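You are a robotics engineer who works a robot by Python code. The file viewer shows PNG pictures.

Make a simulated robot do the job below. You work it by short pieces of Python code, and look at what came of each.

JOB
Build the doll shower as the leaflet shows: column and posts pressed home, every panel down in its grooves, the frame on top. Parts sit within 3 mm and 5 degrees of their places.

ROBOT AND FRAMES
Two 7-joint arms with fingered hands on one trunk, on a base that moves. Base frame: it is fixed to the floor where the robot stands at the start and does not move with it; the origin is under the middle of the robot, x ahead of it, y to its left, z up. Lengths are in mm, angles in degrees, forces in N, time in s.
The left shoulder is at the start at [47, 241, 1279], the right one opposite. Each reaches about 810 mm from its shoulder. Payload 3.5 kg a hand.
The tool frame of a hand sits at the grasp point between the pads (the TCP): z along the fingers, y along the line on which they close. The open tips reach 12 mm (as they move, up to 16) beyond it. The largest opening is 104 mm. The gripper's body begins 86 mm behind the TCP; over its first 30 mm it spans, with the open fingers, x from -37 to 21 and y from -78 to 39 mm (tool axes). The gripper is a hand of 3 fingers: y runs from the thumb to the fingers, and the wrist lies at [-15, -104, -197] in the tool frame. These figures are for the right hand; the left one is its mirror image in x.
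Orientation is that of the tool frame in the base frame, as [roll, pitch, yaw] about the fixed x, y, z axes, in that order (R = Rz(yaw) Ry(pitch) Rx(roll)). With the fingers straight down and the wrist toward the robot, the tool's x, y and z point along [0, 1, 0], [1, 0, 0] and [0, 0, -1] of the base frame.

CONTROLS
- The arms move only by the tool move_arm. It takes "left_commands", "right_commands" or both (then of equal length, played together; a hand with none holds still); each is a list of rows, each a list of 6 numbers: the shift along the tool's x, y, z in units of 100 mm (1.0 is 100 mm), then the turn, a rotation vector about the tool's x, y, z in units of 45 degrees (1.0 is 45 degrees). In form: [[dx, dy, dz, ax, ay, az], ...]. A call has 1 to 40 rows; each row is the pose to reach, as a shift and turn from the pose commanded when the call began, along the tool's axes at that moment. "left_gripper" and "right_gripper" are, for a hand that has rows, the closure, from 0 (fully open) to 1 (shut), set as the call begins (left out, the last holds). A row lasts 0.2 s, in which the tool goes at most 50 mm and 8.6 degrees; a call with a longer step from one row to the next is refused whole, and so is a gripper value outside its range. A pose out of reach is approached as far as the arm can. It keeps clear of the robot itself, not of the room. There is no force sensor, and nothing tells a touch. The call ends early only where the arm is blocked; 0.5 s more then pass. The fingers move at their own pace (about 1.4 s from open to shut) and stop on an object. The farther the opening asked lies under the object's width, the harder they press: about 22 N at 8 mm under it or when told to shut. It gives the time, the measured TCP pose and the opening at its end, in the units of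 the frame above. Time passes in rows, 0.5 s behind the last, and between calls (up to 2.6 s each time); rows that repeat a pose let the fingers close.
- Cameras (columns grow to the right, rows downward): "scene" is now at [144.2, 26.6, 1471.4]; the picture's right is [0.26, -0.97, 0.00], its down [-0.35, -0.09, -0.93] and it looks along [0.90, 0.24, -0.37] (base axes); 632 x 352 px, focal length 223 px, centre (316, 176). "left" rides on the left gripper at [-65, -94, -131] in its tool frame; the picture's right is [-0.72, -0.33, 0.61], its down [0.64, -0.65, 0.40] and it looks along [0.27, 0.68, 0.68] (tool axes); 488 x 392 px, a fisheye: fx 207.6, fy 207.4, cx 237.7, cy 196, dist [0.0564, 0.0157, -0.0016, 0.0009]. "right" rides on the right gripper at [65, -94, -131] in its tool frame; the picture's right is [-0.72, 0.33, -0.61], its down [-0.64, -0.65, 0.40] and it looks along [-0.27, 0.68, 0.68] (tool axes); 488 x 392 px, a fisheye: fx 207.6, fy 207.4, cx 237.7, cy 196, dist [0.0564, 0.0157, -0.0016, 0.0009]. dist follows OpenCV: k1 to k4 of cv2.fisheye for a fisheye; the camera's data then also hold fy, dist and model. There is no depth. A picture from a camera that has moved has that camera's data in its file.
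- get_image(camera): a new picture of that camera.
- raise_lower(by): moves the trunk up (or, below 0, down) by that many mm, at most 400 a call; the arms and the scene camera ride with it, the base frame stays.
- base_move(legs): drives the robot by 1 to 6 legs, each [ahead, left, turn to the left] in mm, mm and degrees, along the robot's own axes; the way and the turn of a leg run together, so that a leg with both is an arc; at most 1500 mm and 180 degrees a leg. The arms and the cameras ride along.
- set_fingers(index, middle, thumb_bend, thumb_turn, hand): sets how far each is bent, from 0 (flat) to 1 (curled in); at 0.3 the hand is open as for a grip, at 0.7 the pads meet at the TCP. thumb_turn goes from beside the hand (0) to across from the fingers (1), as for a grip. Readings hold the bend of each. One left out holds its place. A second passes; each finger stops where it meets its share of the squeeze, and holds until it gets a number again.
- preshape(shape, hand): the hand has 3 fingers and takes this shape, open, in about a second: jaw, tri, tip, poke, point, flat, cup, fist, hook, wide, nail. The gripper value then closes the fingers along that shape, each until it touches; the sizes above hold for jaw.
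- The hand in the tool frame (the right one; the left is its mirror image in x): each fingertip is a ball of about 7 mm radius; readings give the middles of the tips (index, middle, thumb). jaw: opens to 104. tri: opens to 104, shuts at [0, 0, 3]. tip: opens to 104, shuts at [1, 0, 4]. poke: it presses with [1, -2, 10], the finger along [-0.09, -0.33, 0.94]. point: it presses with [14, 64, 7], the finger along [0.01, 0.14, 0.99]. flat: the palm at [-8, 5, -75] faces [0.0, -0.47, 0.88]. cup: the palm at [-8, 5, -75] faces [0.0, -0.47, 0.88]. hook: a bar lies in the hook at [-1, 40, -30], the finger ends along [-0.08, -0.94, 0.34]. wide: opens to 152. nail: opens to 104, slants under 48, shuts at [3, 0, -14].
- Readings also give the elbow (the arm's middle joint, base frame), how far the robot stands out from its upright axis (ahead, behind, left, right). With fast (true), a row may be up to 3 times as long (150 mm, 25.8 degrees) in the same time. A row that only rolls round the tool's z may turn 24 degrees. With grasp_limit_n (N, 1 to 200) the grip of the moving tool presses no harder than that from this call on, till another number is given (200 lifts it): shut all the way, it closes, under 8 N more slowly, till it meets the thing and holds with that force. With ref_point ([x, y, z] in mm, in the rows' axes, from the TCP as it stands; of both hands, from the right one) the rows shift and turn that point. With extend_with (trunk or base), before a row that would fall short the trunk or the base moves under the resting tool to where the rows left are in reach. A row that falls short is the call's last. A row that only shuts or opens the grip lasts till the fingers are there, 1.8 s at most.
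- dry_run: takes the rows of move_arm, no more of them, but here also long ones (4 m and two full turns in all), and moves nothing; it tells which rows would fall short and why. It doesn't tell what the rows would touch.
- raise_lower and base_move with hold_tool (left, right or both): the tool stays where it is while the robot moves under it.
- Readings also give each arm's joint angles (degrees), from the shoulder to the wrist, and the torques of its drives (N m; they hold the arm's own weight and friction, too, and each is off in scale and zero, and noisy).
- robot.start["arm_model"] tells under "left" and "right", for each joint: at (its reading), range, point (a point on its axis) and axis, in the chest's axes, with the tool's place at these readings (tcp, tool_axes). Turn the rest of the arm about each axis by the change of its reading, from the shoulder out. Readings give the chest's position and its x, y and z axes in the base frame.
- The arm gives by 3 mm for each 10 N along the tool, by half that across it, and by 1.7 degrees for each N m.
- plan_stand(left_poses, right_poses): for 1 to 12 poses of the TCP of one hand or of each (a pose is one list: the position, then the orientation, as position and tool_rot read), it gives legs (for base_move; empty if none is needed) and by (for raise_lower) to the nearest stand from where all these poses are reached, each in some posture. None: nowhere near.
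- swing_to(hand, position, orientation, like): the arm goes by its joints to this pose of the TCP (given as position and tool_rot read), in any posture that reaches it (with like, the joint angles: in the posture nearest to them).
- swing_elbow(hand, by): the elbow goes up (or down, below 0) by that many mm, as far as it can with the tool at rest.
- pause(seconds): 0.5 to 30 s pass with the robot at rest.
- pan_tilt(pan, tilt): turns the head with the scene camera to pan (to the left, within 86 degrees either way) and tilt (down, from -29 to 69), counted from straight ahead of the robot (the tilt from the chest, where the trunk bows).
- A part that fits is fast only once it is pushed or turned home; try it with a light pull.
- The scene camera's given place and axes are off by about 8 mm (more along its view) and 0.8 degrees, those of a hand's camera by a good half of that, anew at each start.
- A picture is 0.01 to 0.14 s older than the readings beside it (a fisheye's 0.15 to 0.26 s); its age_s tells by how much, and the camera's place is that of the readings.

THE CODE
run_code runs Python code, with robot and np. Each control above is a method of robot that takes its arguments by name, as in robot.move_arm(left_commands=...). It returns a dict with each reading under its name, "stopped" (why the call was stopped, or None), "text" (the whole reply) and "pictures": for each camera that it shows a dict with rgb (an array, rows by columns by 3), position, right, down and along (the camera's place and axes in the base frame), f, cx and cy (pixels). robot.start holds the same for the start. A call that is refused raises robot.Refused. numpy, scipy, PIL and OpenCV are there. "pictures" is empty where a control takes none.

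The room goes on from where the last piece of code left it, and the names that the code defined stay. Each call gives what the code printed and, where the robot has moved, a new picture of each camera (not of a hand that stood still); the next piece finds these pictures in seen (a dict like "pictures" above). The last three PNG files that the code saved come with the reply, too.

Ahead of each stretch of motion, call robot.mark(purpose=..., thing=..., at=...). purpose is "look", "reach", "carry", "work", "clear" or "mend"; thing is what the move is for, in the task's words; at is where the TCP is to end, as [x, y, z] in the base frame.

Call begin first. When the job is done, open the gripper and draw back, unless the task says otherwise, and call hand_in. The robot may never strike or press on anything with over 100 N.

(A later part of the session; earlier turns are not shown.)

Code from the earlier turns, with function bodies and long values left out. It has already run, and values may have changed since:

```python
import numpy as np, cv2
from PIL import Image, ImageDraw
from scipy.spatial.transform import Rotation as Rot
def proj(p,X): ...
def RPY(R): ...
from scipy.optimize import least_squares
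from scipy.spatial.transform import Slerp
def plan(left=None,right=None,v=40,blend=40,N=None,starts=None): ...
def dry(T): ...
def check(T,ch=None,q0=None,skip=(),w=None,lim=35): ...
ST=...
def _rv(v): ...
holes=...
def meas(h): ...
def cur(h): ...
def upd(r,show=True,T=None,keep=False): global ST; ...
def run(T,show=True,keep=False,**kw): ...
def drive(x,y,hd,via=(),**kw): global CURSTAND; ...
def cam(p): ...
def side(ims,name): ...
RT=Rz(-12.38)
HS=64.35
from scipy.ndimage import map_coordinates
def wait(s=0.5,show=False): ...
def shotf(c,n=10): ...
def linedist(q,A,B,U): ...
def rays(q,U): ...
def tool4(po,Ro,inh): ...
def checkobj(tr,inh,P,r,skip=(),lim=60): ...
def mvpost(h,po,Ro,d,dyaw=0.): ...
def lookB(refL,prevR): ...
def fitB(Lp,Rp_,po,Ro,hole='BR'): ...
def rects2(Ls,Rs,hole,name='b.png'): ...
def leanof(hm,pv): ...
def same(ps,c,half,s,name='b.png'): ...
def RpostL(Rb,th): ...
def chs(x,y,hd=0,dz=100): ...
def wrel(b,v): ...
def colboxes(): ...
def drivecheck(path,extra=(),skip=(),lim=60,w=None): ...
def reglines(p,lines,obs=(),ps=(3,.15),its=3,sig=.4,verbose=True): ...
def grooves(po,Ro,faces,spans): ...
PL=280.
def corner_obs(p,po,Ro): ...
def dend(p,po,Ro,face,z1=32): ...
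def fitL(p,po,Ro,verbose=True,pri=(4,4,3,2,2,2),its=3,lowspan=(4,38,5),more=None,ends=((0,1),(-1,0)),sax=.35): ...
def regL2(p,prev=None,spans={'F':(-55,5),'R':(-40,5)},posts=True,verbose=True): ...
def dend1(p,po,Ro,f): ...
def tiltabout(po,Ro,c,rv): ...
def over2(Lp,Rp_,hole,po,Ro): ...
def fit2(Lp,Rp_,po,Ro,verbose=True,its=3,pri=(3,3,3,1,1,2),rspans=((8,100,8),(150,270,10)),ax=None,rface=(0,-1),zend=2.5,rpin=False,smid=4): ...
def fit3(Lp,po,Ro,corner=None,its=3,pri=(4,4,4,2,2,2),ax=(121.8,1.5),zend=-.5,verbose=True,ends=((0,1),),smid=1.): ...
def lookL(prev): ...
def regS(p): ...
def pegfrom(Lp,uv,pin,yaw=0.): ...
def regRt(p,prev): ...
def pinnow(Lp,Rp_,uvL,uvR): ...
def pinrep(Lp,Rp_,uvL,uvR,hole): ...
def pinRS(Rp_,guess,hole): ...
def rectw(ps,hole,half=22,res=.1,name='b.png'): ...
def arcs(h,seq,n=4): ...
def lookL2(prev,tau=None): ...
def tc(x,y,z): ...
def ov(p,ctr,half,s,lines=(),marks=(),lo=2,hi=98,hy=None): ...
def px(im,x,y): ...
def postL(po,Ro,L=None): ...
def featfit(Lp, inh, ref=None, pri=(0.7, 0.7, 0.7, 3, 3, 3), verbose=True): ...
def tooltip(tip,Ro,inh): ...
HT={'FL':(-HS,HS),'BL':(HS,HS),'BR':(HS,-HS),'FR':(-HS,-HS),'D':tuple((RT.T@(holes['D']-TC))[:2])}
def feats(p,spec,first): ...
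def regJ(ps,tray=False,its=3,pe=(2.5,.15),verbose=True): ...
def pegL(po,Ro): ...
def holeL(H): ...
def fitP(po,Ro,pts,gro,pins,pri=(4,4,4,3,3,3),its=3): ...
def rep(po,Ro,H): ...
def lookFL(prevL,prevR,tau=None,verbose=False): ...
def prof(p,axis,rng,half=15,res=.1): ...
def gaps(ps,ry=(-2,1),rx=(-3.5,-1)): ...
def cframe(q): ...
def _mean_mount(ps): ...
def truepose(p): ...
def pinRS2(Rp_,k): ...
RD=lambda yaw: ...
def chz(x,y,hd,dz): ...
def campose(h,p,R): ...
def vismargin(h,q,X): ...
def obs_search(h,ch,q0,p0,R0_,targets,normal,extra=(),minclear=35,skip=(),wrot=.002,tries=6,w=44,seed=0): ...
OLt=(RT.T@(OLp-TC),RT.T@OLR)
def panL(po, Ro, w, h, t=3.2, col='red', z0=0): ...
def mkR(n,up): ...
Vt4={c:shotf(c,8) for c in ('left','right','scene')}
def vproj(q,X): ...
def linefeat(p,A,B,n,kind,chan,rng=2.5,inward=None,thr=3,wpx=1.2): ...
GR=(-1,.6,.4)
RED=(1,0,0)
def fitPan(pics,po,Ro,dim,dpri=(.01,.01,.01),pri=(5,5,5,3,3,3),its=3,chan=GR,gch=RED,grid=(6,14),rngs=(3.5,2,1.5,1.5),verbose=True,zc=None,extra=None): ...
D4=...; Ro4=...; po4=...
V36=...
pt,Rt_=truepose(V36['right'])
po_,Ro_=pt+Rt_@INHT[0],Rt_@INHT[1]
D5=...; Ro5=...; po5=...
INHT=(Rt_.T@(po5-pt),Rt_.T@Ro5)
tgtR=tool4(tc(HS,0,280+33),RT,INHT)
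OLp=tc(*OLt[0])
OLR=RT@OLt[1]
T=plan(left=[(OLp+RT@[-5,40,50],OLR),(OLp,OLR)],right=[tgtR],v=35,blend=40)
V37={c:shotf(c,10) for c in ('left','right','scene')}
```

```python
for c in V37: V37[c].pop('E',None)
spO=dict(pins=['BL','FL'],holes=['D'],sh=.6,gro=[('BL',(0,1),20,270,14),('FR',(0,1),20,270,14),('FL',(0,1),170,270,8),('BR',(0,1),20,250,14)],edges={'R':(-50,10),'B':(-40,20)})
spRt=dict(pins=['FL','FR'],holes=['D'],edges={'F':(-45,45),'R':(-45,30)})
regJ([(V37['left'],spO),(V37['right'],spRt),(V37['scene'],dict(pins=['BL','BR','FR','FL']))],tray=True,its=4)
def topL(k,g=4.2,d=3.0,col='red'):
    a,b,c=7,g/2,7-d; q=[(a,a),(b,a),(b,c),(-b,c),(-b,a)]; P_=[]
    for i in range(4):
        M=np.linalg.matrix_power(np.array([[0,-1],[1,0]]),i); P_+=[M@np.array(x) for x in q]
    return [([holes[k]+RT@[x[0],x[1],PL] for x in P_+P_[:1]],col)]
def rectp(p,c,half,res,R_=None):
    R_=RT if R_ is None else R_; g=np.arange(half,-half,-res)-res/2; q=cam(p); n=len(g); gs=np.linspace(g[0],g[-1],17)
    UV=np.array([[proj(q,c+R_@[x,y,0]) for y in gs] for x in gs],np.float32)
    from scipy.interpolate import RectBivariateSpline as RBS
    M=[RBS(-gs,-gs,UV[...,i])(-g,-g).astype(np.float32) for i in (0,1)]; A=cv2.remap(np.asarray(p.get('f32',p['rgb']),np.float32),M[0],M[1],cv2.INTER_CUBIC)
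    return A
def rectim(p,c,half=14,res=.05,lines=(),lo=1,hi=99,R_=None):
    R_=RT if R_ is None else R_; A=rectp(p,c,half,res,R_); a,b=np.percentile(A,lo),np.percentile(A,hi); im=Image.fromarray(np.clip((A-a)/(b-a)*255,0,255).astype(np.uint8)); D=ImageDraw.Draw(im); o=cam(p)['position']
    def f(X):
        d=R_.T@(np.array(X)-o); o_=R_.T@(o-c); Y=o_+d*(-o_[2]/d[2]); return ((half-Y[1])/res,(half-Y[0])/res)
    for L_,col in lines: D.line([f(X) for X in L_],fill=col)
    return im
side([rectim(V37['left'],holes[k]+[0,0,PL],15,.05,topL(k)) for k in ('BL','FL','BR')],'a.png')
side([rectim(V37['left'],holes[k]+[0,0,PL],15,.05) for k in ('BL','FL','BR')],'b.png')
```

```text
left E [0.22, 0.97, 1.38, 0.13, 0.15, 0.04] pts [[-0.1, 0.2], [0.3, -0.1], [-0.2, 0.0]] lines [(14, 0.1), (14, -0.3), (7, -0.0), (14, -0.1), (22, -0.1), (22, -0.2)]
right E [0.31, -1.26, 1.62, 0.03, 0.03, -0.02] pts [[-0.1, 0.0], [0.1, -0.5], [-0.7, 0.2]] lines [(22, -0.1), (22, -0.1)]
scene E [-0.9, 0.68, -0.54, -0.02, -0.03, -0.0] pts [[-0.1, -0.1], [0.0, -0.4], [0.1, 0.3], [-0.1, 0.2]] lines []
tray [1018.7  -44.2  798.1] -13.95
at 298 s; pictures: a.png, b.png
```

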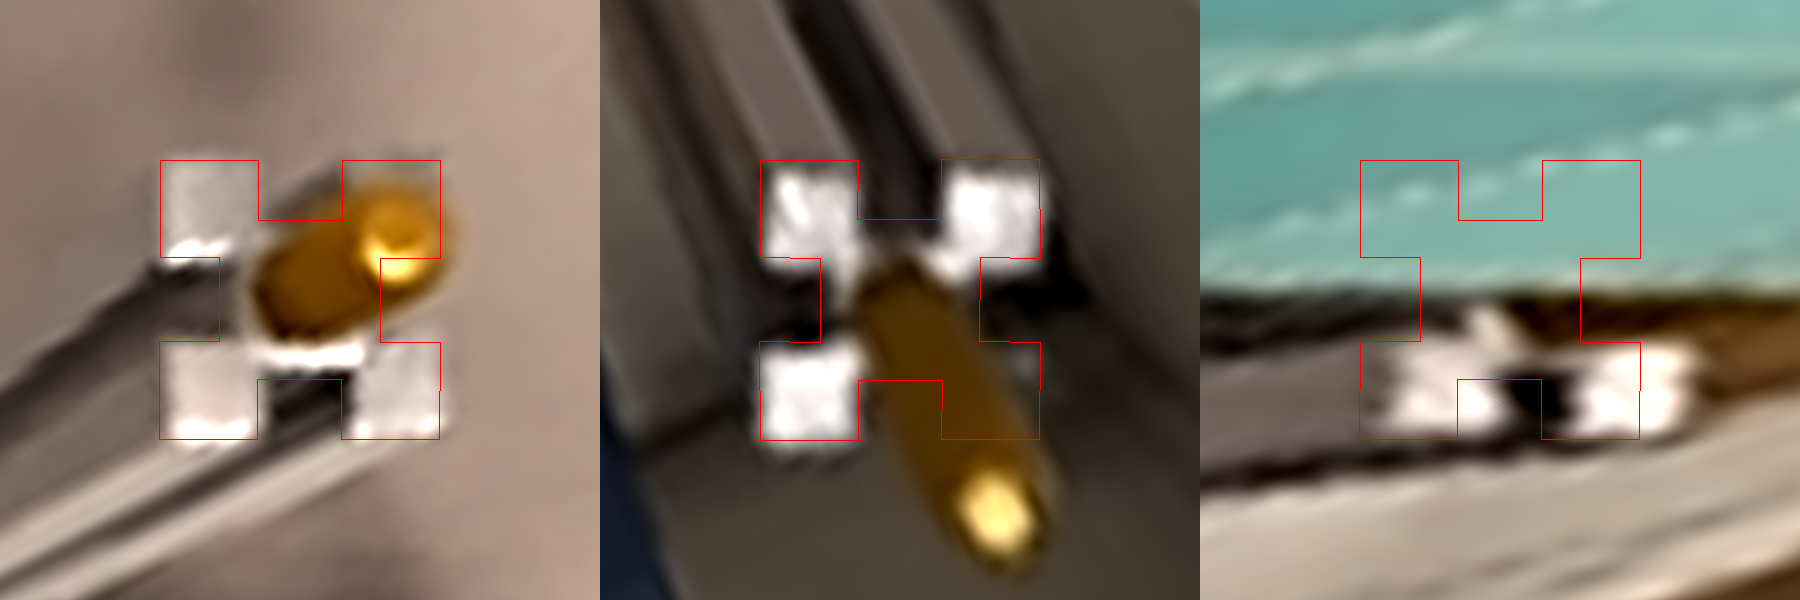

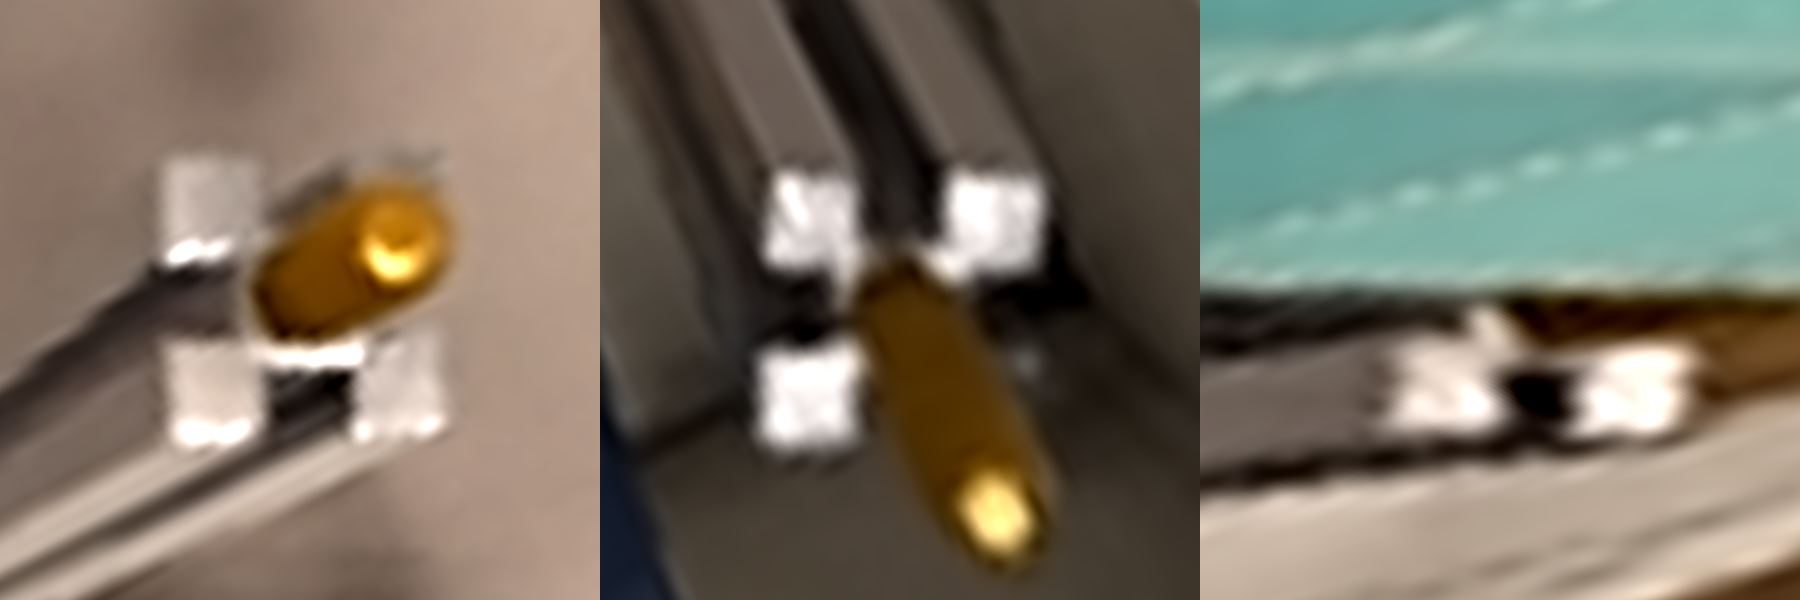

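```python
def sqcent(p,X,half=3.6):
    c=np.array(X,float)
    for it in range(3):
        A=rectp(p,c,half,.1).mean(2); a,b=np.percentile(A,10),np.percentile(A,92); w_=np.clip((A-(a+b)/2)/(b-a)*4,0,1); n=A.shape[0]; g=np.arange(half,-half,-.1)[:n]-.05
        c=c+RT@[(w_.sum(1)@g)/w_.sum(),(w_.sum(0)@g)/w_.sum(),0]
    return np.array(proj(cam(p),c)),RT.T@(c-X)
_feats0=feats
def feats(p,spec,first):
    P_,L_=_feats0(p,spec,first)
    for k,sx,sy,sg in spec.get('sq',()):
        X=np.array([HT[k][0]+4.6*sx,HT[k][1]+4.6*sy,PL]); P_.append((X,sqcent(p,tc(*X))[0],sg))
    return P_,L_
spO['sq']=[('BL',1,1,.25),('BL',-1,1,.25),('BL',-1,-1,.3),('FL',1,1,.25),('FL',-1,1,.25),('FL',1,-1,.25),('BR',-1,1,.3),('BR',-1,-1,.3)]
spO['pins']=[]
regJ([(V37['left'],spO),(V37['right'],spRt),(V37['scene'],dict(pins=['BL','BR','FR','FL']))],tray=True,its=3)
for k,sx,sy,sg in spO['sq']: print(k,sqcent(V37['left'],tc(HT[k][0]+4.6*sx,HT[k][1]+4.6*sy,PL))[1])
pt,Rt_=truepose(V37['right']); po_,Ro_=pt+Rt_@INHT[0],Rt_@INHT[1]
Rn=Ro_@_rv(np.radians([0,2.2,0])); po_=po_+Ro_[:,2]*270-Rn[:,2]*266; Ro_=Rn
po6,Ro6,D6=fitPan([(V37['scene'],dict(edges='BLRT',grid=False)),(V37['right'],dict(edges='BLRT',grid=False))],po_,Ro_,(111.5,278,3.2),dpri=(2,3,.01),its=4,rngs=(5,3,2,2),zc=260)
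def repP(po,Ro,c=None,R_=None):
    R_=RT if R_ is None else R_; c=tc(HS,0,PL) if c is None else c
    print('bottom mid',R_.T@(po-c),'rot',np.degrees(Rot.from_matrix(R_.T@Ro).as_rotvec()).round(2).tolist(),'corners +',R_.T@(po+Ro[:,1]*59.5-c),'-',R_.T@(po-Ro[:,1]*59.5-c))
repP(po6,Ro6); print(D6)
ov(V37['left'],(420,235),68,12,panL(po6,Ro6,*D6)+panL(po6,Ro6,119.5,D6[1],3.2,'yellow'),hy=55).save('a.png')
Rf_=np.stack([Ro6[:,2],Ro6[:,1],-Ro6[:,0]],1)
side([rectim(V37[c],po6+Ro6@[-1.6,0,140],150,.3,R_=Rf_).crop((250,0,750,1000)) for c in ('scene','right')],'b.png')
```

```text
left E [0.37, 0.76, 1.94, 0.07, 0.08, 0.04] pts [[-0.1, 0.0], [0.2, 0.2], [-0.2, -0.6], [0.4, 0.1], [-0.1, -0.2], [-0.2, 0.5], [0.6, 0.1], [-1.1, 0.1], [-0.6, -0.6]] lines [(14, 0.0), (14, -0.3), (7, -0.1), (14, -0.2), (22, -0.3), (22, -0.3)]
right E [0.25, -1.17, 1.48, 0.03, 0.03, -0.02] pts [[-0.1, 0.1], [0.1, -0.5], [-0.7, 0.2]] lines [(22, -0.1), (22, -0.1)]
scene E [-0.99, 0.75, -0.56, -0.02, -0.04, -0.01] pts [[-0.1, -0.1], [0.0, -0.4], [0.1, 0.3], [-0.1, 0.2]] lines []
tray [1018.6  -44.1  798.1] -13.89
BL [0.  0.2 0. ]
BL [-0.2 -0.3  0. ]
BL [-0.1  0.3  0. ]
FL [-0.1 -0.2  0. ]
FL [0.6 0.1 0. ]
FL [-0.1  0.4  0. ]
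BR [ 0.6 -1.4  0. ]
BR [-0.1 -1.3  0. ]
sB14:0.07 sL14:-0.03 sR14:-0.09 sT13:-0.13 rB14:-0.08 rL14:0.09 rR13:-0.08 rT5:0.15 
x [2.17, 0.26, 4.13, -0.09, 0.51, -1.1, -0.78, -6.26, -0.0] sd [0.43, 0.3, 0.73, 0.12, 0.14, 0.36, 0.42, 0.86, 0.01]
bottom mid [-8.9 -0.7 41.6] rot [-0.2, 2.77, -1.24] corners + [-7.6 58.8 41.4] - [-10.2 -60.2  41.8]
[110.7 271.7   3.2]
at 298 s; pictures: a.png, b.png
```

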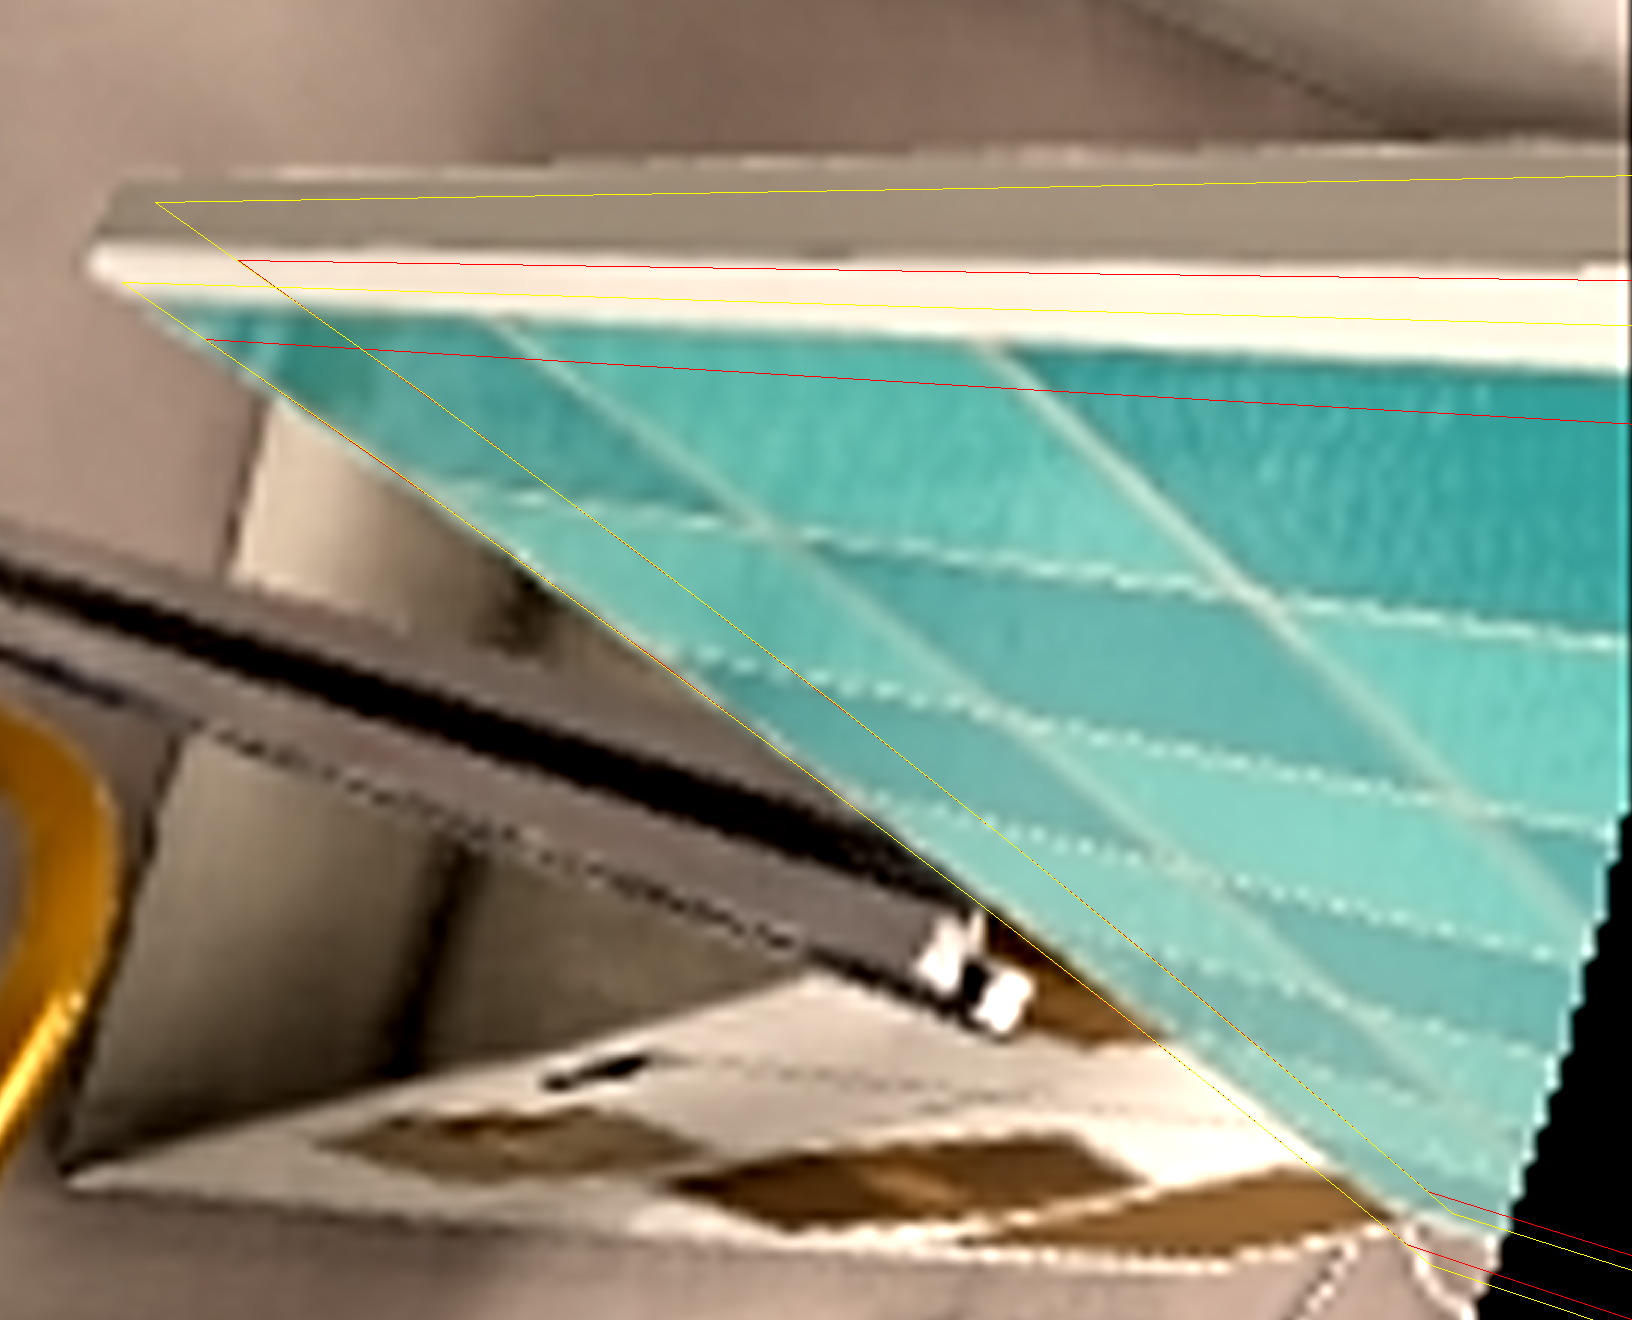

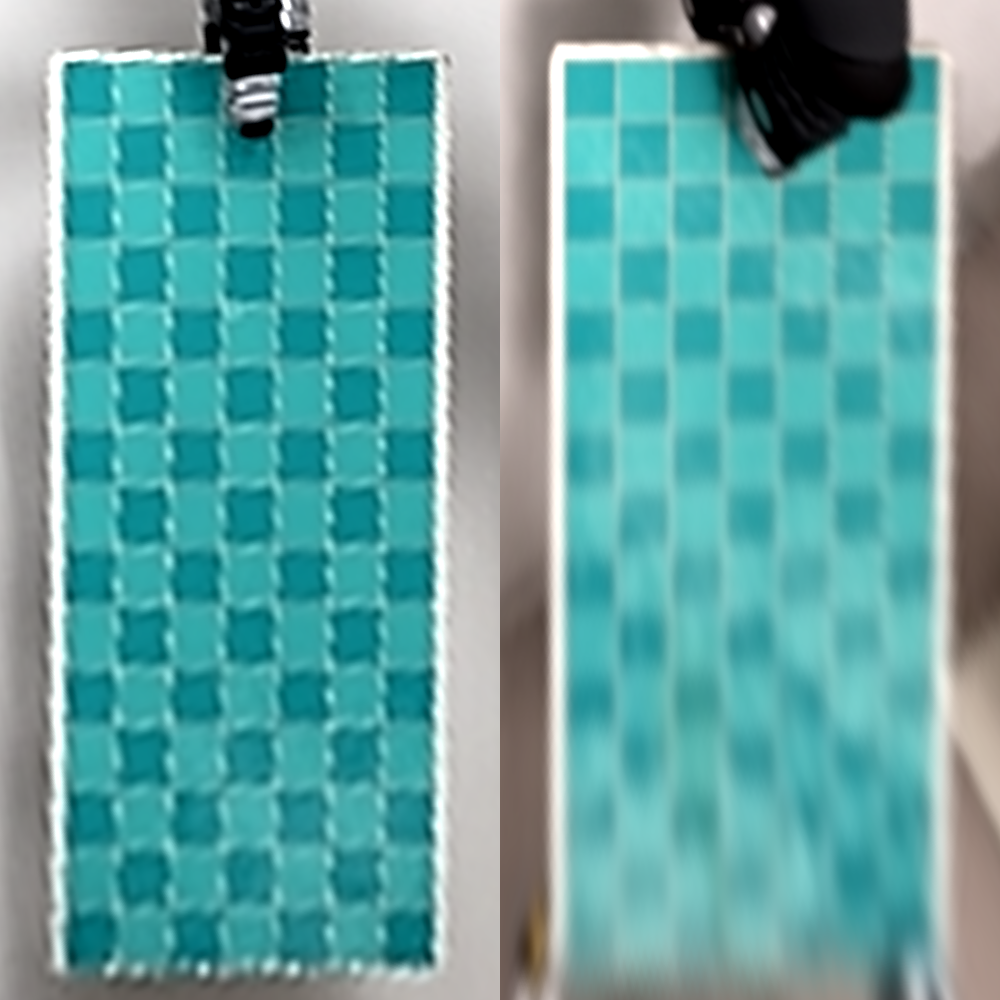

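```python
def fitPan(pics,po,Ro,dim,dpri=(.01,.01,.01),pri=(5,5,5,3,3,3),its=3,chan=GR,gch=RED,grid=(7,15),rngs=(3.5,2,1.5,1.5,1.5),verbose=True,zc=None,extra=None,inset=.5):
    zc=dim[1]/2 if zc is None else zc
    def mk(x):
        Rn=Ro@_rv(np.radians(x[3:6])); return po+Ro@(x[:3]+[0,0,zc])-Rn@[0,0,zc],Rn,np.array(dim)+x[6:9]
    x=np.zeros(9)
    for it in range(its):
        p_,R_,d_=mk(x); Ls=[]; iy,iz=1-2*inset/dim[0],inset/dim[1]
        for p,o in pics:
            q=cam(p); sd=np.sign((q['position']-p_)@R_[:,0]); z0,z1=o.get('z',(0,1)); sg=o.get('sg',{'left':.25,'right':.35,'scene':.3}[p['cam']]); w3=lambda a,d:np.array([sd*d[2]/2,a[0]*d[0]/2,a[1]*d[1]]); y0,y1=o.get('y',(-1,1))
            defs=[]
            for k in o.get('edges','BLRT'):
                a,b,inw={'B':((y0*.9,iz),(y1*.9,iz),(0,0,1)),'T':((y0*.9,1-iz),(y1*.9,1-iz),(0,0,-1)),'L':((iy,z0+.02),(iy,z1-.02),(0,-1,0)),'R':((-iy,z0+.02),(-iy,z1-.02),(0,1,0))}[k]; defs.append((k,a,b,'edge',inw))
            if o.get('grid',True) and grid:
                zv=o.get('zv',(z0,z1)); zh=o.get('zh',(z0,z1))
                defs+=[('v',(-1+2*i/grid[0],zv[0]+.02),(-1+2*i/grid[0],zv[1]-.02),'ridge',None) for i in range(1,grid[0]) if y0<=-1+2*i/grid[0]<=y1]
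                defs+=[('h',(y0*.92,j/grid[1]),(y1*.92,j/grid[1]),'ridge',None) for j in range(1,grid[1]) if zh[0]<=j/grid[1]<=zh[1]]
            for k,a,b,kind,inw in defs:
                U=linefeat(p,p_+R_@w3(a,d_),p_+R_@w3(b,d_),14 if kind=='edge' else 12,kind,chan if kind=='edge' else gch,rng=min(rngs[it],9 if kind=='edge' else 2.5),inward=None if inw is None else R_@np.array(inw,float),thr=4 if kind=='edge' else 1.2,wpx=1.8 if p['cam']=='right' else 1.3)
                if len(U)>3: Ls.append((p['cam'][0]+k,q,sd,a,b,rays(q,U),sg*(1 if kind=='ridge' and p['cam']=='left' else 1.4)))
        def res(x,show=False):
            p_,R_,d_=mk(x); o=[]
            for nm,q,sd,a,b,d,sg in Ls:
                f=lambda a:p_+R_@np.array([sd*d_[2]/2,a[0]*d_[0]/2,a[1]*d_[1]]); r=linedist(q,f(a),f(b),d); o.append(r/(sg*np.sqrt(len(d)/4)))
                if show: print('%s%d:%.1f'%(nm,len(d),np.median(r)),end=' ')
            return np.concatenate(o+[x/np.array(list(pri)+list(dpri))]+([extra(*mk(x))] if extra else []))
        s=least_squares(res,x,loss='cauchy',f_scale=1.5); x=s.x
    if verbose: res(x,True); print('\nx',np.round(x,2).tolist(),'sd',np.round(np.sqrt(np.diag(np.linalg.pinv(s.jac.T@s.jac))),2).tolist())
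    return mk(x)
specT=lambda V,zl=.19:[(V['scene'],dict()),(V['right'],dict(zh=(.6,1),zv=(.4,1))),(V['left'],dict(edges='BL',z=(0,zl),zh=(0,zl-.04)))]
po6,Ro6,D6=fitPan(specT(V37),po6+Ro6[:,0]*.8,Ro6,(112.2,272.5,3.2),dpri=(2,3,.01),its=5,rngs=(4,2.5,2,1.5,1.5)); repP(po6,Ro6); print(D6)
ov(V37['left'],(420,235),68,12,panL(po6,Ro6,*D6)+panL(po6-Ro6[:,2],Ro6,120,D6[1],3.2,'yellow'),hy=55).save('a.png')
```

```text
sB14:0.6 sL14:0.1 sR14:-0.4 sT12:-0.3 sv12:-0.3 sv12:-0.2 sv12:-0.2 sv12:-0.1 sv12:-0.1 sv12:0.0 sh12:1.2 sh12:0.3 sh12:0.4 sh12:0.8 sh12:0.2 sh12:0.4 sh12:0.1 sh12:0.1 sh12:-0.1 sh12:0.1 sh12:-0.4 sh12:-0.0 sh12:-0.0 sh12:-0.1 rB14:-0.5 rL14:0.4 rR13:0.3 rT5:0.2 rv4:1.1 rv5:1.1 rv7:0.2 rv11:0.8 rv12:0.1 rv12:0.1 rh4:1.0 rh5:-0.5 lB14:-0.2 lL14:-0.1 lv4:-0.7 lv5:0.3 lv7:-0.2 lv8:-0.0 lv10:-0.1 lv11:-0.0 lh9:0.0 lh5:-0.4 
x [-0.09, -0.19, -3.78, 0.13, -0.41, 0.57, 0.72, 4.08, 0.0] sd [0.16, 0.15, 0.23, 0.09, 0.07, 0.11, 0.39, 0.44, 0.01]
bottom mid [-7.4 -0.6 37.8] rot [-0.06, 2.36, -0.67] corners + [-6.7 58.9 37.7] - [ -8.1 -60.1  37.8]
[112.9 276.6   3.2]
at 298 s; pictures: a.png
```

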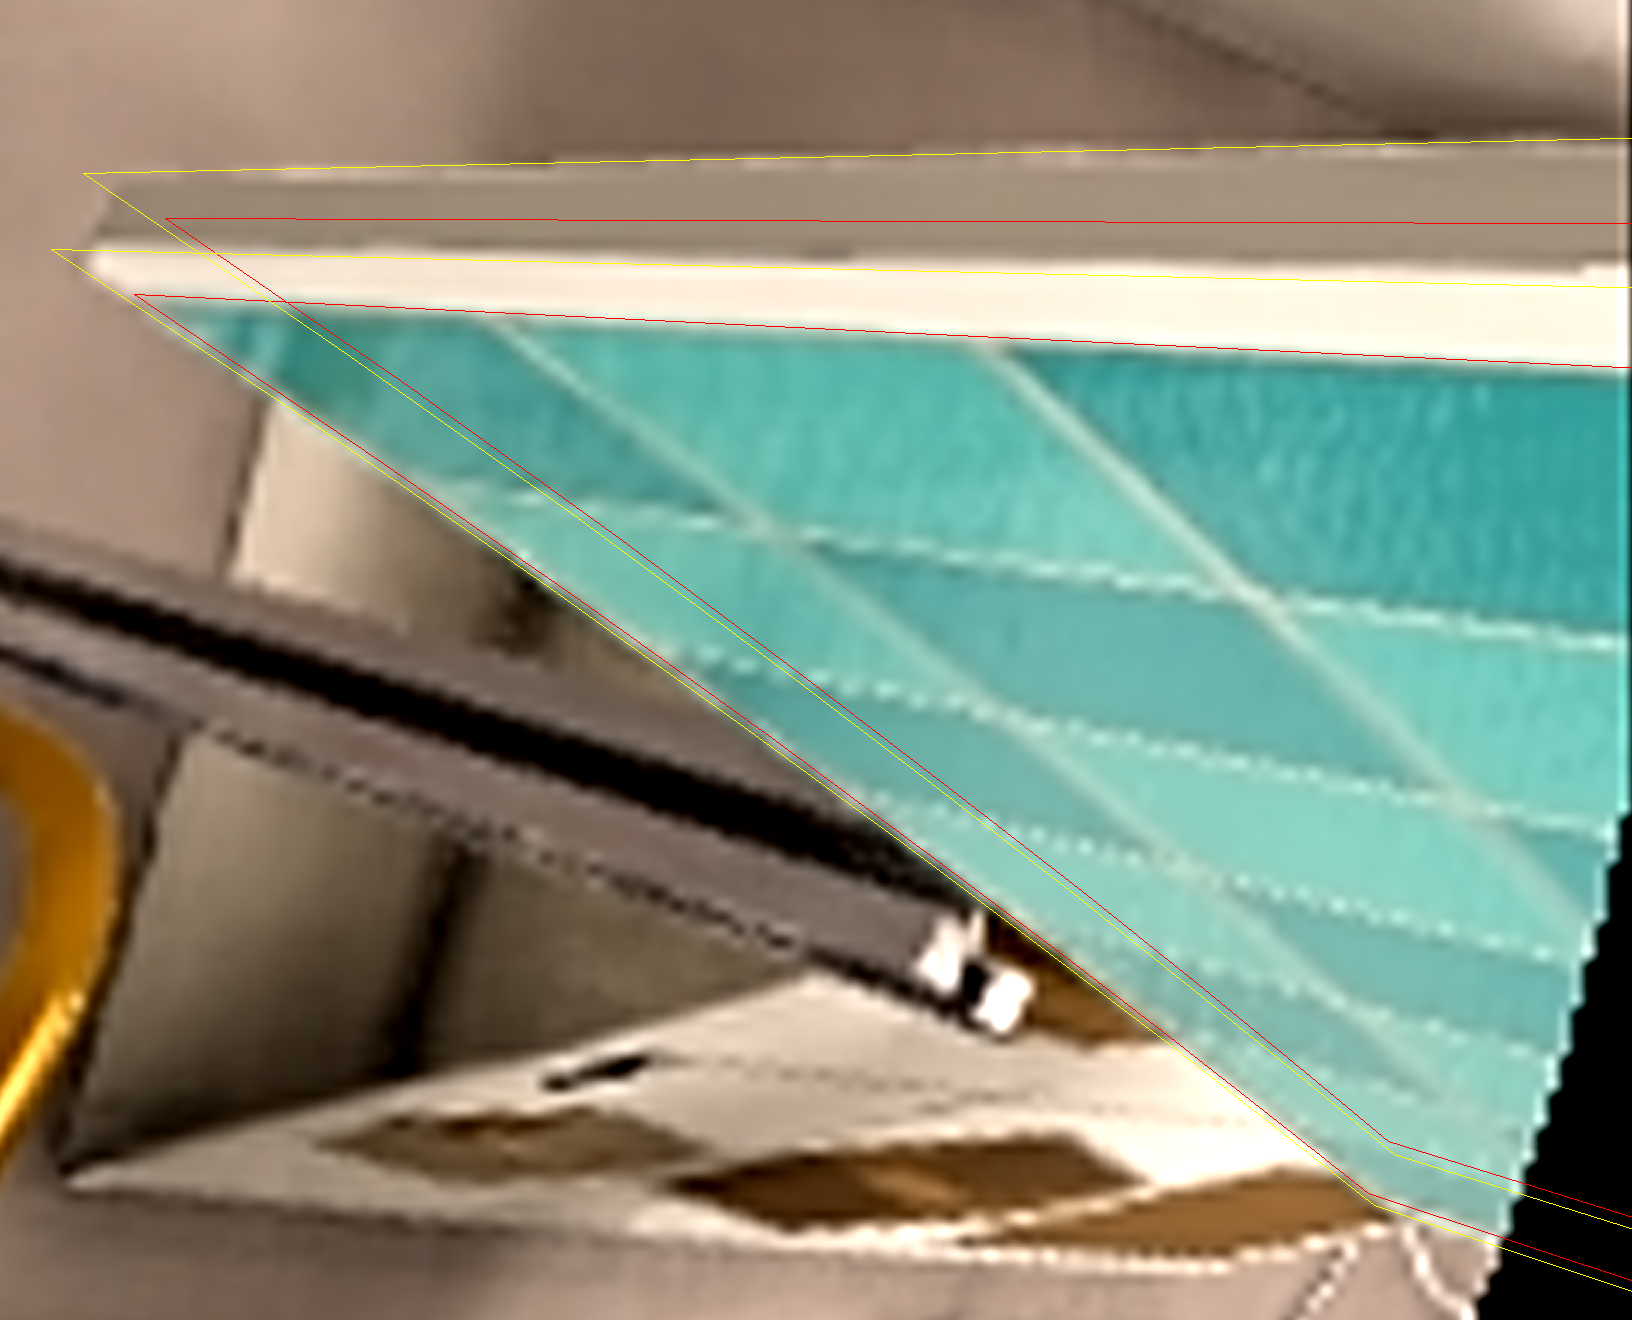

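```python
def edgeapp(p,ys,x0,rng=5,z=PL,chan=GR):
    """apparent x' of the lower boundary of the tiles, on the plane of the post tops, at each y'"""
    out=[]
    for y_ in ys:
        xs_=np.arange(x0-rng,x0+rng,.05); q=cam(p); I=p['f32']@np.array(chan)
        v=np.mean([map_coordinates(I,vproj(q,[tc(x,y_+dy,z) for x in xs_[::10]]).T[::-1],order=3) for dy in (-3,-1.5,0,1.5,3)],0); v=np.interp(xs_,xs_[::10],v); g=np.roll(v,-14)-np.roll(v,14); g[:15]=0; g[-15:]=0
        w_=np.maximum(g-.6*g.max(),0); out.append(w_@xs_/w_.sum())
    return np.array(out)
ys=[30,10,-10,-30,-50,-70,-90]
print(edgeapp(V37['left'],ys,64.5,8))
wait(1.0); L38=shotf('left',10); L38['E']=V37['left']['E']; regJ([(L38,spO)],verbose=False)
print(edgeapp(L38,ys,64.5,8),ST['right_fingertips'])
side([ov(p,(375,205),20,16) for p in (V37['left'],L38)],'a.png')
```

```text
[65.6 66.  65.8 65.5 65.4 65.1 65.1]
[70.5 70.9 70.7 70.5 70.3 69.5 69.7] [[6.4, 6.0, 4.5], [-9.8, 5.4, 3.9], [1.5, -8.1, 1.0]]
at 299 s; pictures: scene, a.png
```

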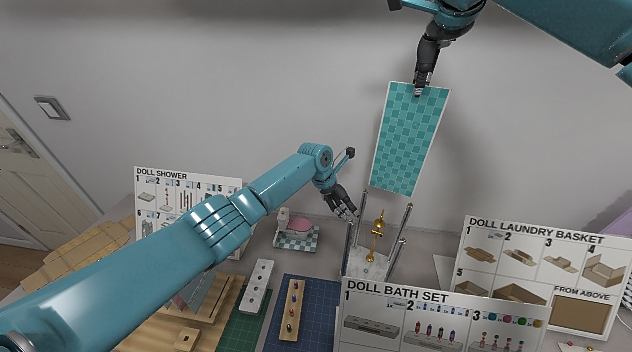

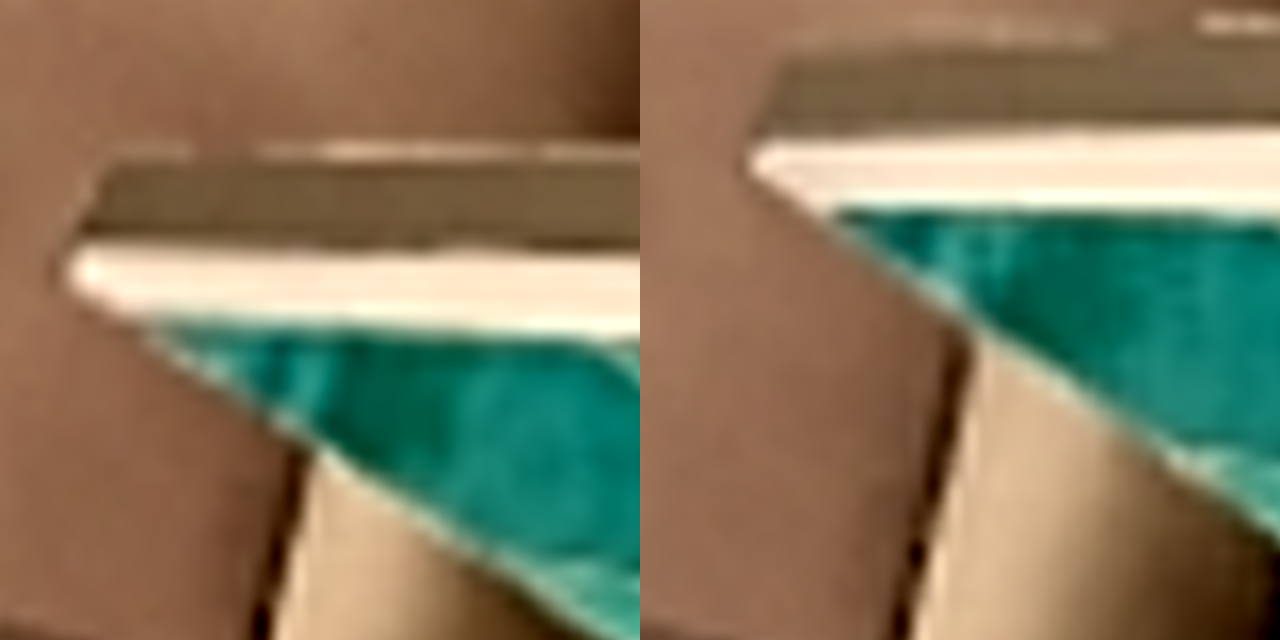

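```python
def qL(n=3):
    p=shotf('left',n); p['E']=V37['left']['E'].copy()
    for k in ('position','right','down','along'): p[k]=V37['left'][k]
    return p
for i in range(4):
    r=wait(0.5); p=qL(); print(ST.get('time'),edgeapp(p,[30,-10,-50],68,9),ST['right_fingertips'],ST['right_bend'],meas('right')[0])
```

```text
None [67.4 67.6 67.1] [[6.4, 6.0, 4.5], [-9.8, 5.4, 3.9], [1.5, -8.1, 1.0]] [0.7, 0.71, 0.69, 1.0] [1083.3  -61.5 1384.4]
None [66.  66.2 65.7] [[6.4, 6.0, 4.5], [-9.8, 5.4, 3.9], [1.5, -8.1, 1.0]] [0.7, 0.71, 0.69, 1.0] [1083.4  -61.4 1384.4]
None [68.  68.2 67.7] [[6.4, 6.0, 4.5], [-9.8, 5.4, 3.9], [1.5, -8.1, 1.0]] [0.7, 0.71, 0.69, 1.0] [1083.4  -61.4 1384.4]
None [69.1 69.3 68.8] [[6.4, 6.0, 4.5], [-9.8, 5.4, 3.9], [1.5, -8.1, 1.0]] [0.7, 0.71, 0.69, 1.0] [1083.4  -61.4 1384.4]
at 302 s; pictures: scene
```

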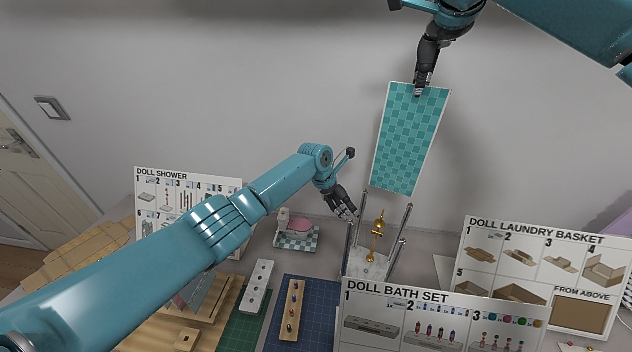

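```python
r=robot.get_image(camera='left'); print([k for k in r.keys()], r['text'][:300], {k:v for k,v in r['pictures']['left'].items() if k!='rgb'}.keys(), r['pictures']['left'].get('age_s'))
r=robot.pause(seconds=0.5); print(r['text'][:200], [k for k in r.keys() if 't' in k][:12])
SW=[]
def samp(n=2):
    out=[]
    for i in range(n):
        r=robot.get_image(camera='left'); p=dict(V37['left']); p['rgb']=r['pictures']['left']['rgb']; p['f32']=p['rgb'].astype(float)
        out.append((r['text'][:40],r['pictures']['left'].get('age_s'),edgeapp(p,[30,-10,-50],68,9).mean().round(2)))
    return out
print(samp(4))
```

```text
['stopped', 'text', 'taken', 'pictures'] taken dict_keys(['position', 'right', 'down', 'along', 'f', 'cx', 'cy', 'fy', 'dist', 'model', 'age_s']) 0.227
clock: 302.0
left_position: [1043.7, 37.5, 1030.2]
left_tool_rot: [-131.7, 15.9, 145.9]
left_gripper_width: 44.2
left_shape: jaw
left_bend: [0.53, 0.53, 0.54, 1.0]
left_fingertips: [[-5.8, 29.5, 3.9], ['stopped', 'text', 'left_position', 'left_tool_rot', 'left_gripper_width', 'left_shape', 'left_bend', 'left_fingertips', 'left_joint angles', 'left_joint torques', 'left_elbow', 'right_position']
[('taken', 0.204, np.float64(67.8)), ('taken', 0.204, np.float64(67.79)), ('taken', 0.204, np.float64(67.77)), ('taken', 0.204, np.float64(67.79))]
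at 302 s; pictures: scene
```

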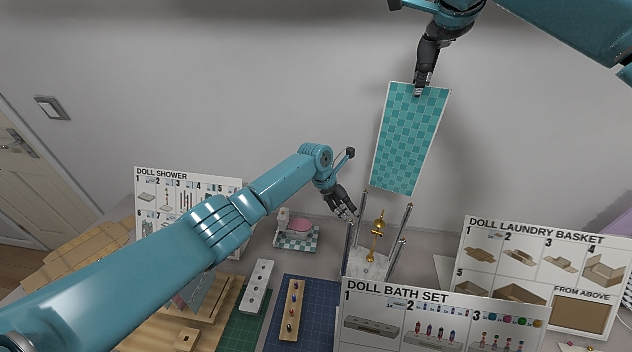

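```python
def clk(r): return float(r['text'].split('clock:')[1].split()[0])
def mvobj(h,po,Ro,po1,Ro1,N=6,ease=True,**kw):
    """move the held thing from (po,Ro) to (po1,Ro1), with the hand's command changed by the same rigid motion"""
    p,R=cur(h); sl=Slerp([0,1],Rot.from_matrix([Ro,Ro1])); rows=[]
    for t in np.arange(1,N+1)/N:
        s=(1-np.cos(np.pi*t))/2 if ease else t; D=sl(s).as_matrix()@Ro.T; rows.append((po*(1-s)+po1*s+D@(p-po),D@R))
    return run({h:rows},show=False,keep=True,**kw)
print(type(T),type(T['right']),len(T['right']),[np.shape(a) for a in T['right'][0]])
C0=tc(HS,0,PL)
poN=po6+RT@[1.65,0,0]; RoN=RT@_rv(np.radians([-0.06,2.0,-0.67]))
Ro7=RT@_rv(np.radians([-1.45,2.0,0])); po7=C0+RT@[0.5,0,18.5]
robot.mark(purpose='carry',thing='teal back wall into the back grooves',at=list(map(float,cur('right')[0]+po7-poN+RT@[0,6.5,0])))
mvobj('right',poN,RoN,po7,Ro7,N=7)
def watch(n,x0=66,ys_=(40,10,-20,-50),dt=.5):
    out=[]
    for i in range(n):
        r=robot.pause(seconds=dt); upd(r,False,None,True); g=robot.get_image(camera='left')['pictures']['left']; p=dict(V37['left']); p['rgb']=g['rgb']; p['f32']=g['rgb'].astype(float)
        e=edgeapp(p,ys_,x0,7); out.append((clk(r)-g['age_s'],e)); print('%.2f'%out[-1][0],np.round(e,2).tolist())
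    return out
SW=watch(7)
V38={c:shotf(c,8) for c in ('left','right','scene')}
ov(V38['left'],(385,222),75,11,topL('BL')+topL('BR'),hy=55).save('a.png')
```

```text
<class 'dict'> <class 'list'> 10 [(3,), (3, 3)]
303.89 [67.49, 67.68, 67.61, 67.93]
304.38 [67.81, 67.89, 67.83, 68.23]
304.87 [69.14, 69.38, 69.35, 69.76]
305.39 [69.45, 69.65, 69.66, 69.98]
305.98 [68.62, 68.79, 68.7, 69.09]
306.47 [68.28, 68.41, 68.42, 68.87]
306.99 [68.73, 68.98, 68.89, 69.28]
at 307 s; pictures: scene, right, a.png
```

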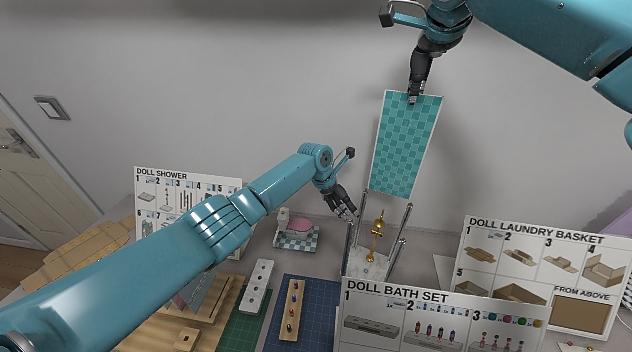

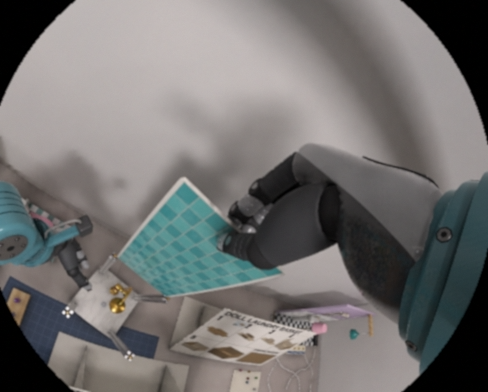

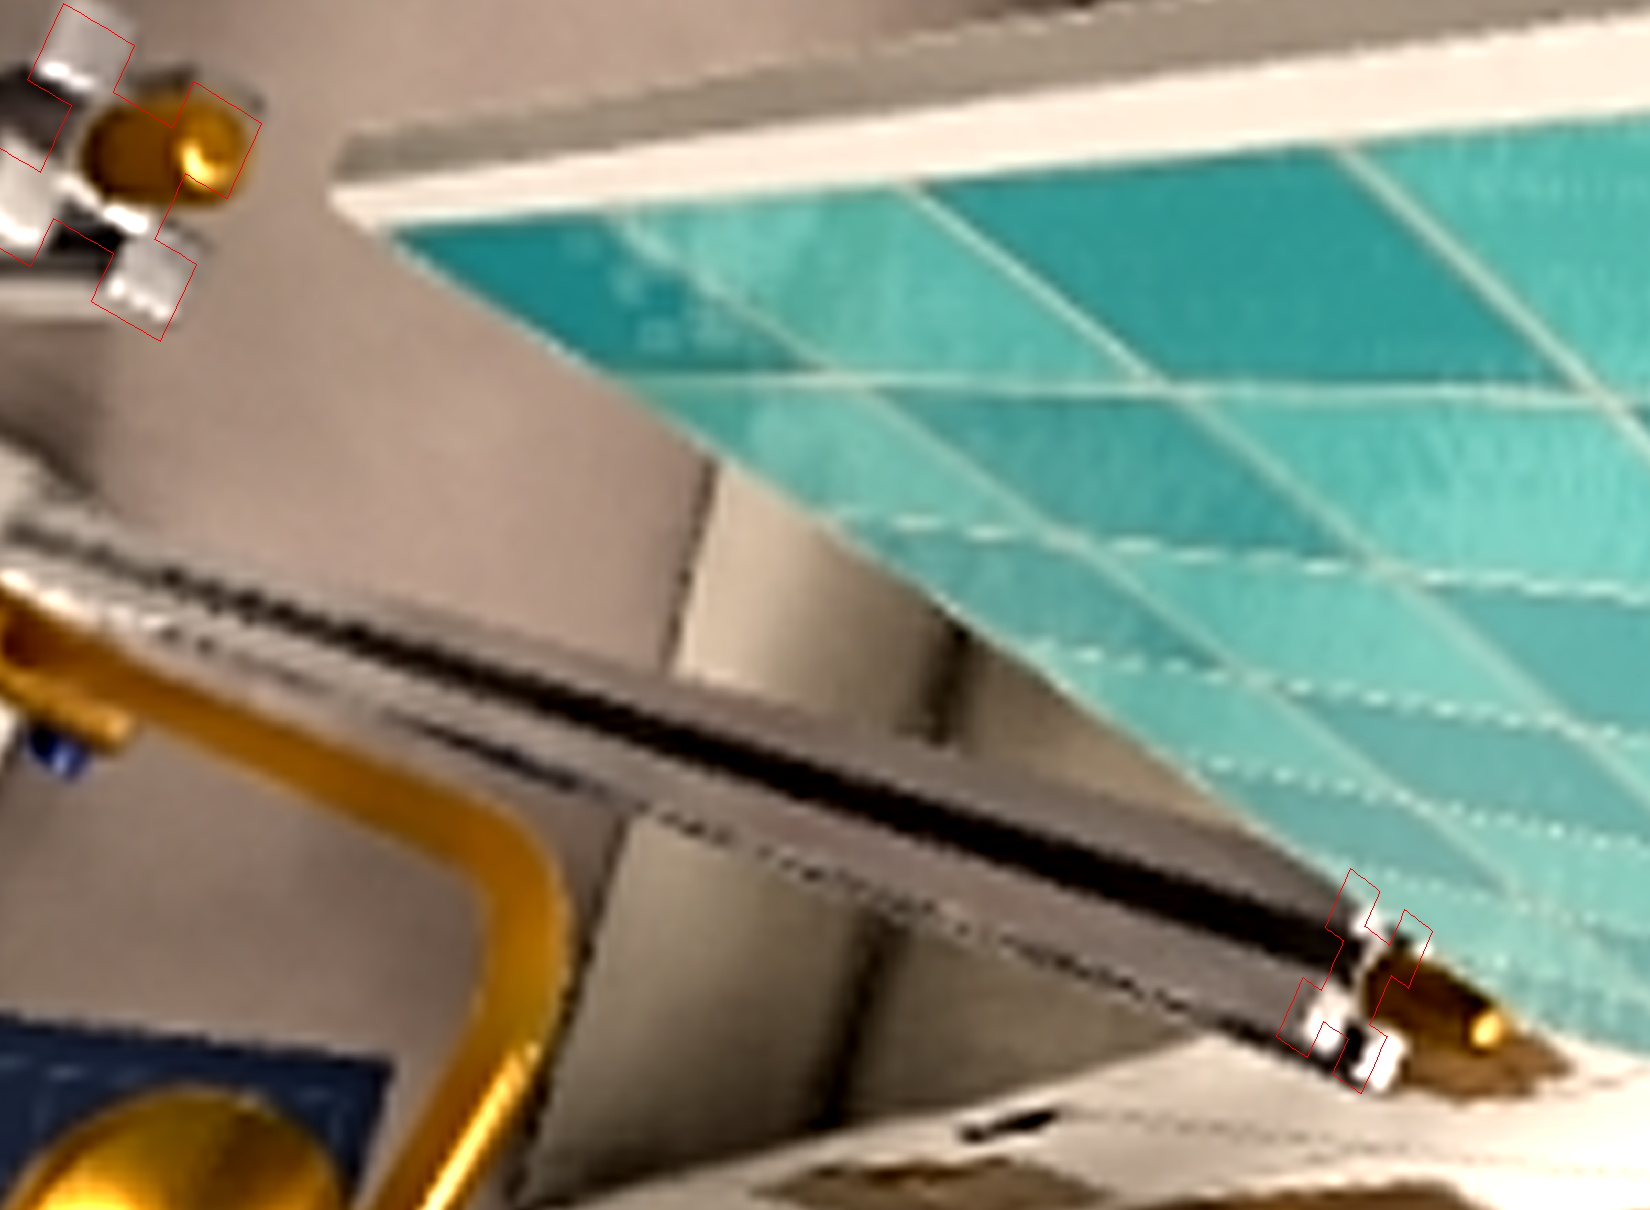

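```python
def regV(V,prev):
    for c in V: V[c]['E']=prev[c]['E'].copy()
    regJ([(V['left'],spO),(V['right'],spRt),(V['scene'],dict(pins=['FR','FL']))],verbose=False)
spO['sq']=[('BL',1,1,.25),('BL',-1,1,.25),('BL',-1,-1,.3),('FL',1,1,.25),('FL',-1,1,.25),('FL',1,-1,.25),('BR',-1,1,.25),('BR',-1,-1,.25)]
regV(V38,V37); print(RT.T@(cam(V38['left'])['position']-C0))
specT=lambda V,zl=.25:[(V['scene'],dict(sg=.6)),(V['right'],dict(zh=(.7,1),zv=(.5,1),sg=.6)),(V['left'],dict(edges='BL',z=(0,zl),zh=(0,zl-.04),zv=(0,.16)))]
po8,Ro8,D8=fitPan(specT(V38),po7+RT@[.8,0,0],Ro7,(112.6,275,3.1),dpri=(1,2,.01),its=5,rngs=(3,2.5,2,1.5,1.5)); repP(po8,Ro8); print(D8)
def strip2(p,lines=(),res=.1,c=None,R_=None,name='b.png',hx=14,hy=90):
    c=C0 if c is None else c; R_=RT if R_ is None else R_; im=rectim(p,c-R_[:,1]*8,hy,res,lines,R_=R_); n=im.width; k=int(hx/res); return im.crop((0,n//2-k,n,n//2+k))
def stack(ims,name):
    o=Image.new('RGB',(max(i.width for i in ims),sum(i.height for i in ims))); y=0
    for i in ims: o.paste(i,(0,y)); y+=i.height
    o.save(name)
def botL(po,Ro,w=120,t=3.0,col='yellow',up=8): return [([po+Ro@[sx*t/2,sy*w/2,0] for sx,sy in ((1,1),(-1,1),(-1,-1),(1,-1),(1,1))],col)]+[([po+Ro@[sx*t/2,sy*w/2,0],po+Ro@[sx*t/2,sy*w/2,up]],col) for sx,sy in ((1,1),(-1,1),(-1,-1),(1,-1))]
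stack([strip2(V38['left']),strip2(V38['left'],topL('BL',4.3,3.8)+topL('BR',4.3,3.8)+botL(po8,Ro8))],'b.png')
```

```text
[-29.9 111.2 118.1]
sB14:-0.3 sL14:0.2 sR14:-0.1 sT12:-0.1 sv12:-0.1 sv12:0.0 sv12:-0.1 sv12:0.1 sv12:-0.0 sv12:0.1 sh12:-0.1 sh12:-0.5 sh12:-0.1 sh12:0.1 sh12:-0.1 sh12:-0.3 sh12:-0.4 sh12:-0.1 sh12:-0.3 sh12:-0.0 sh12:-0.2 sh12:-0.0 sh12:-0.2 sh12:0.0 rB14:-0.3 rL14:-0.0 rR13:0.0 rT5:0.0 rv5:0.0 rv6:0.3 rv11:0.1 rv12:-0.2 rv11:-0.2 rh4:0.6 lB14:-0.1 lL14:0.0 lv9:0.2 lv12:-0.1 lv12:-0.0 lv12:-0.0 lv12:0.0 lv12:0.1 lh12:0.1 lh10:-0.1 lh4:0.1 
x [-0.03, 0.17, -0.61, 0.32, 0.17, -0.16, 0.48, 0.69, 0.0] sd [0.24, 0.23, 0.26, 0.11, 0.1, 0.11, 0.43, 0.61, 0.01]
bottom mid [ 0.8  0.9 17.9] rot [-1.13, 2.17, -0.17] corners + [ 1.  60.4 16.7] - [  0.7 -58.6  19.1]
[113.1 275.7   3.1]
at 307 s; pictures: b.png
```

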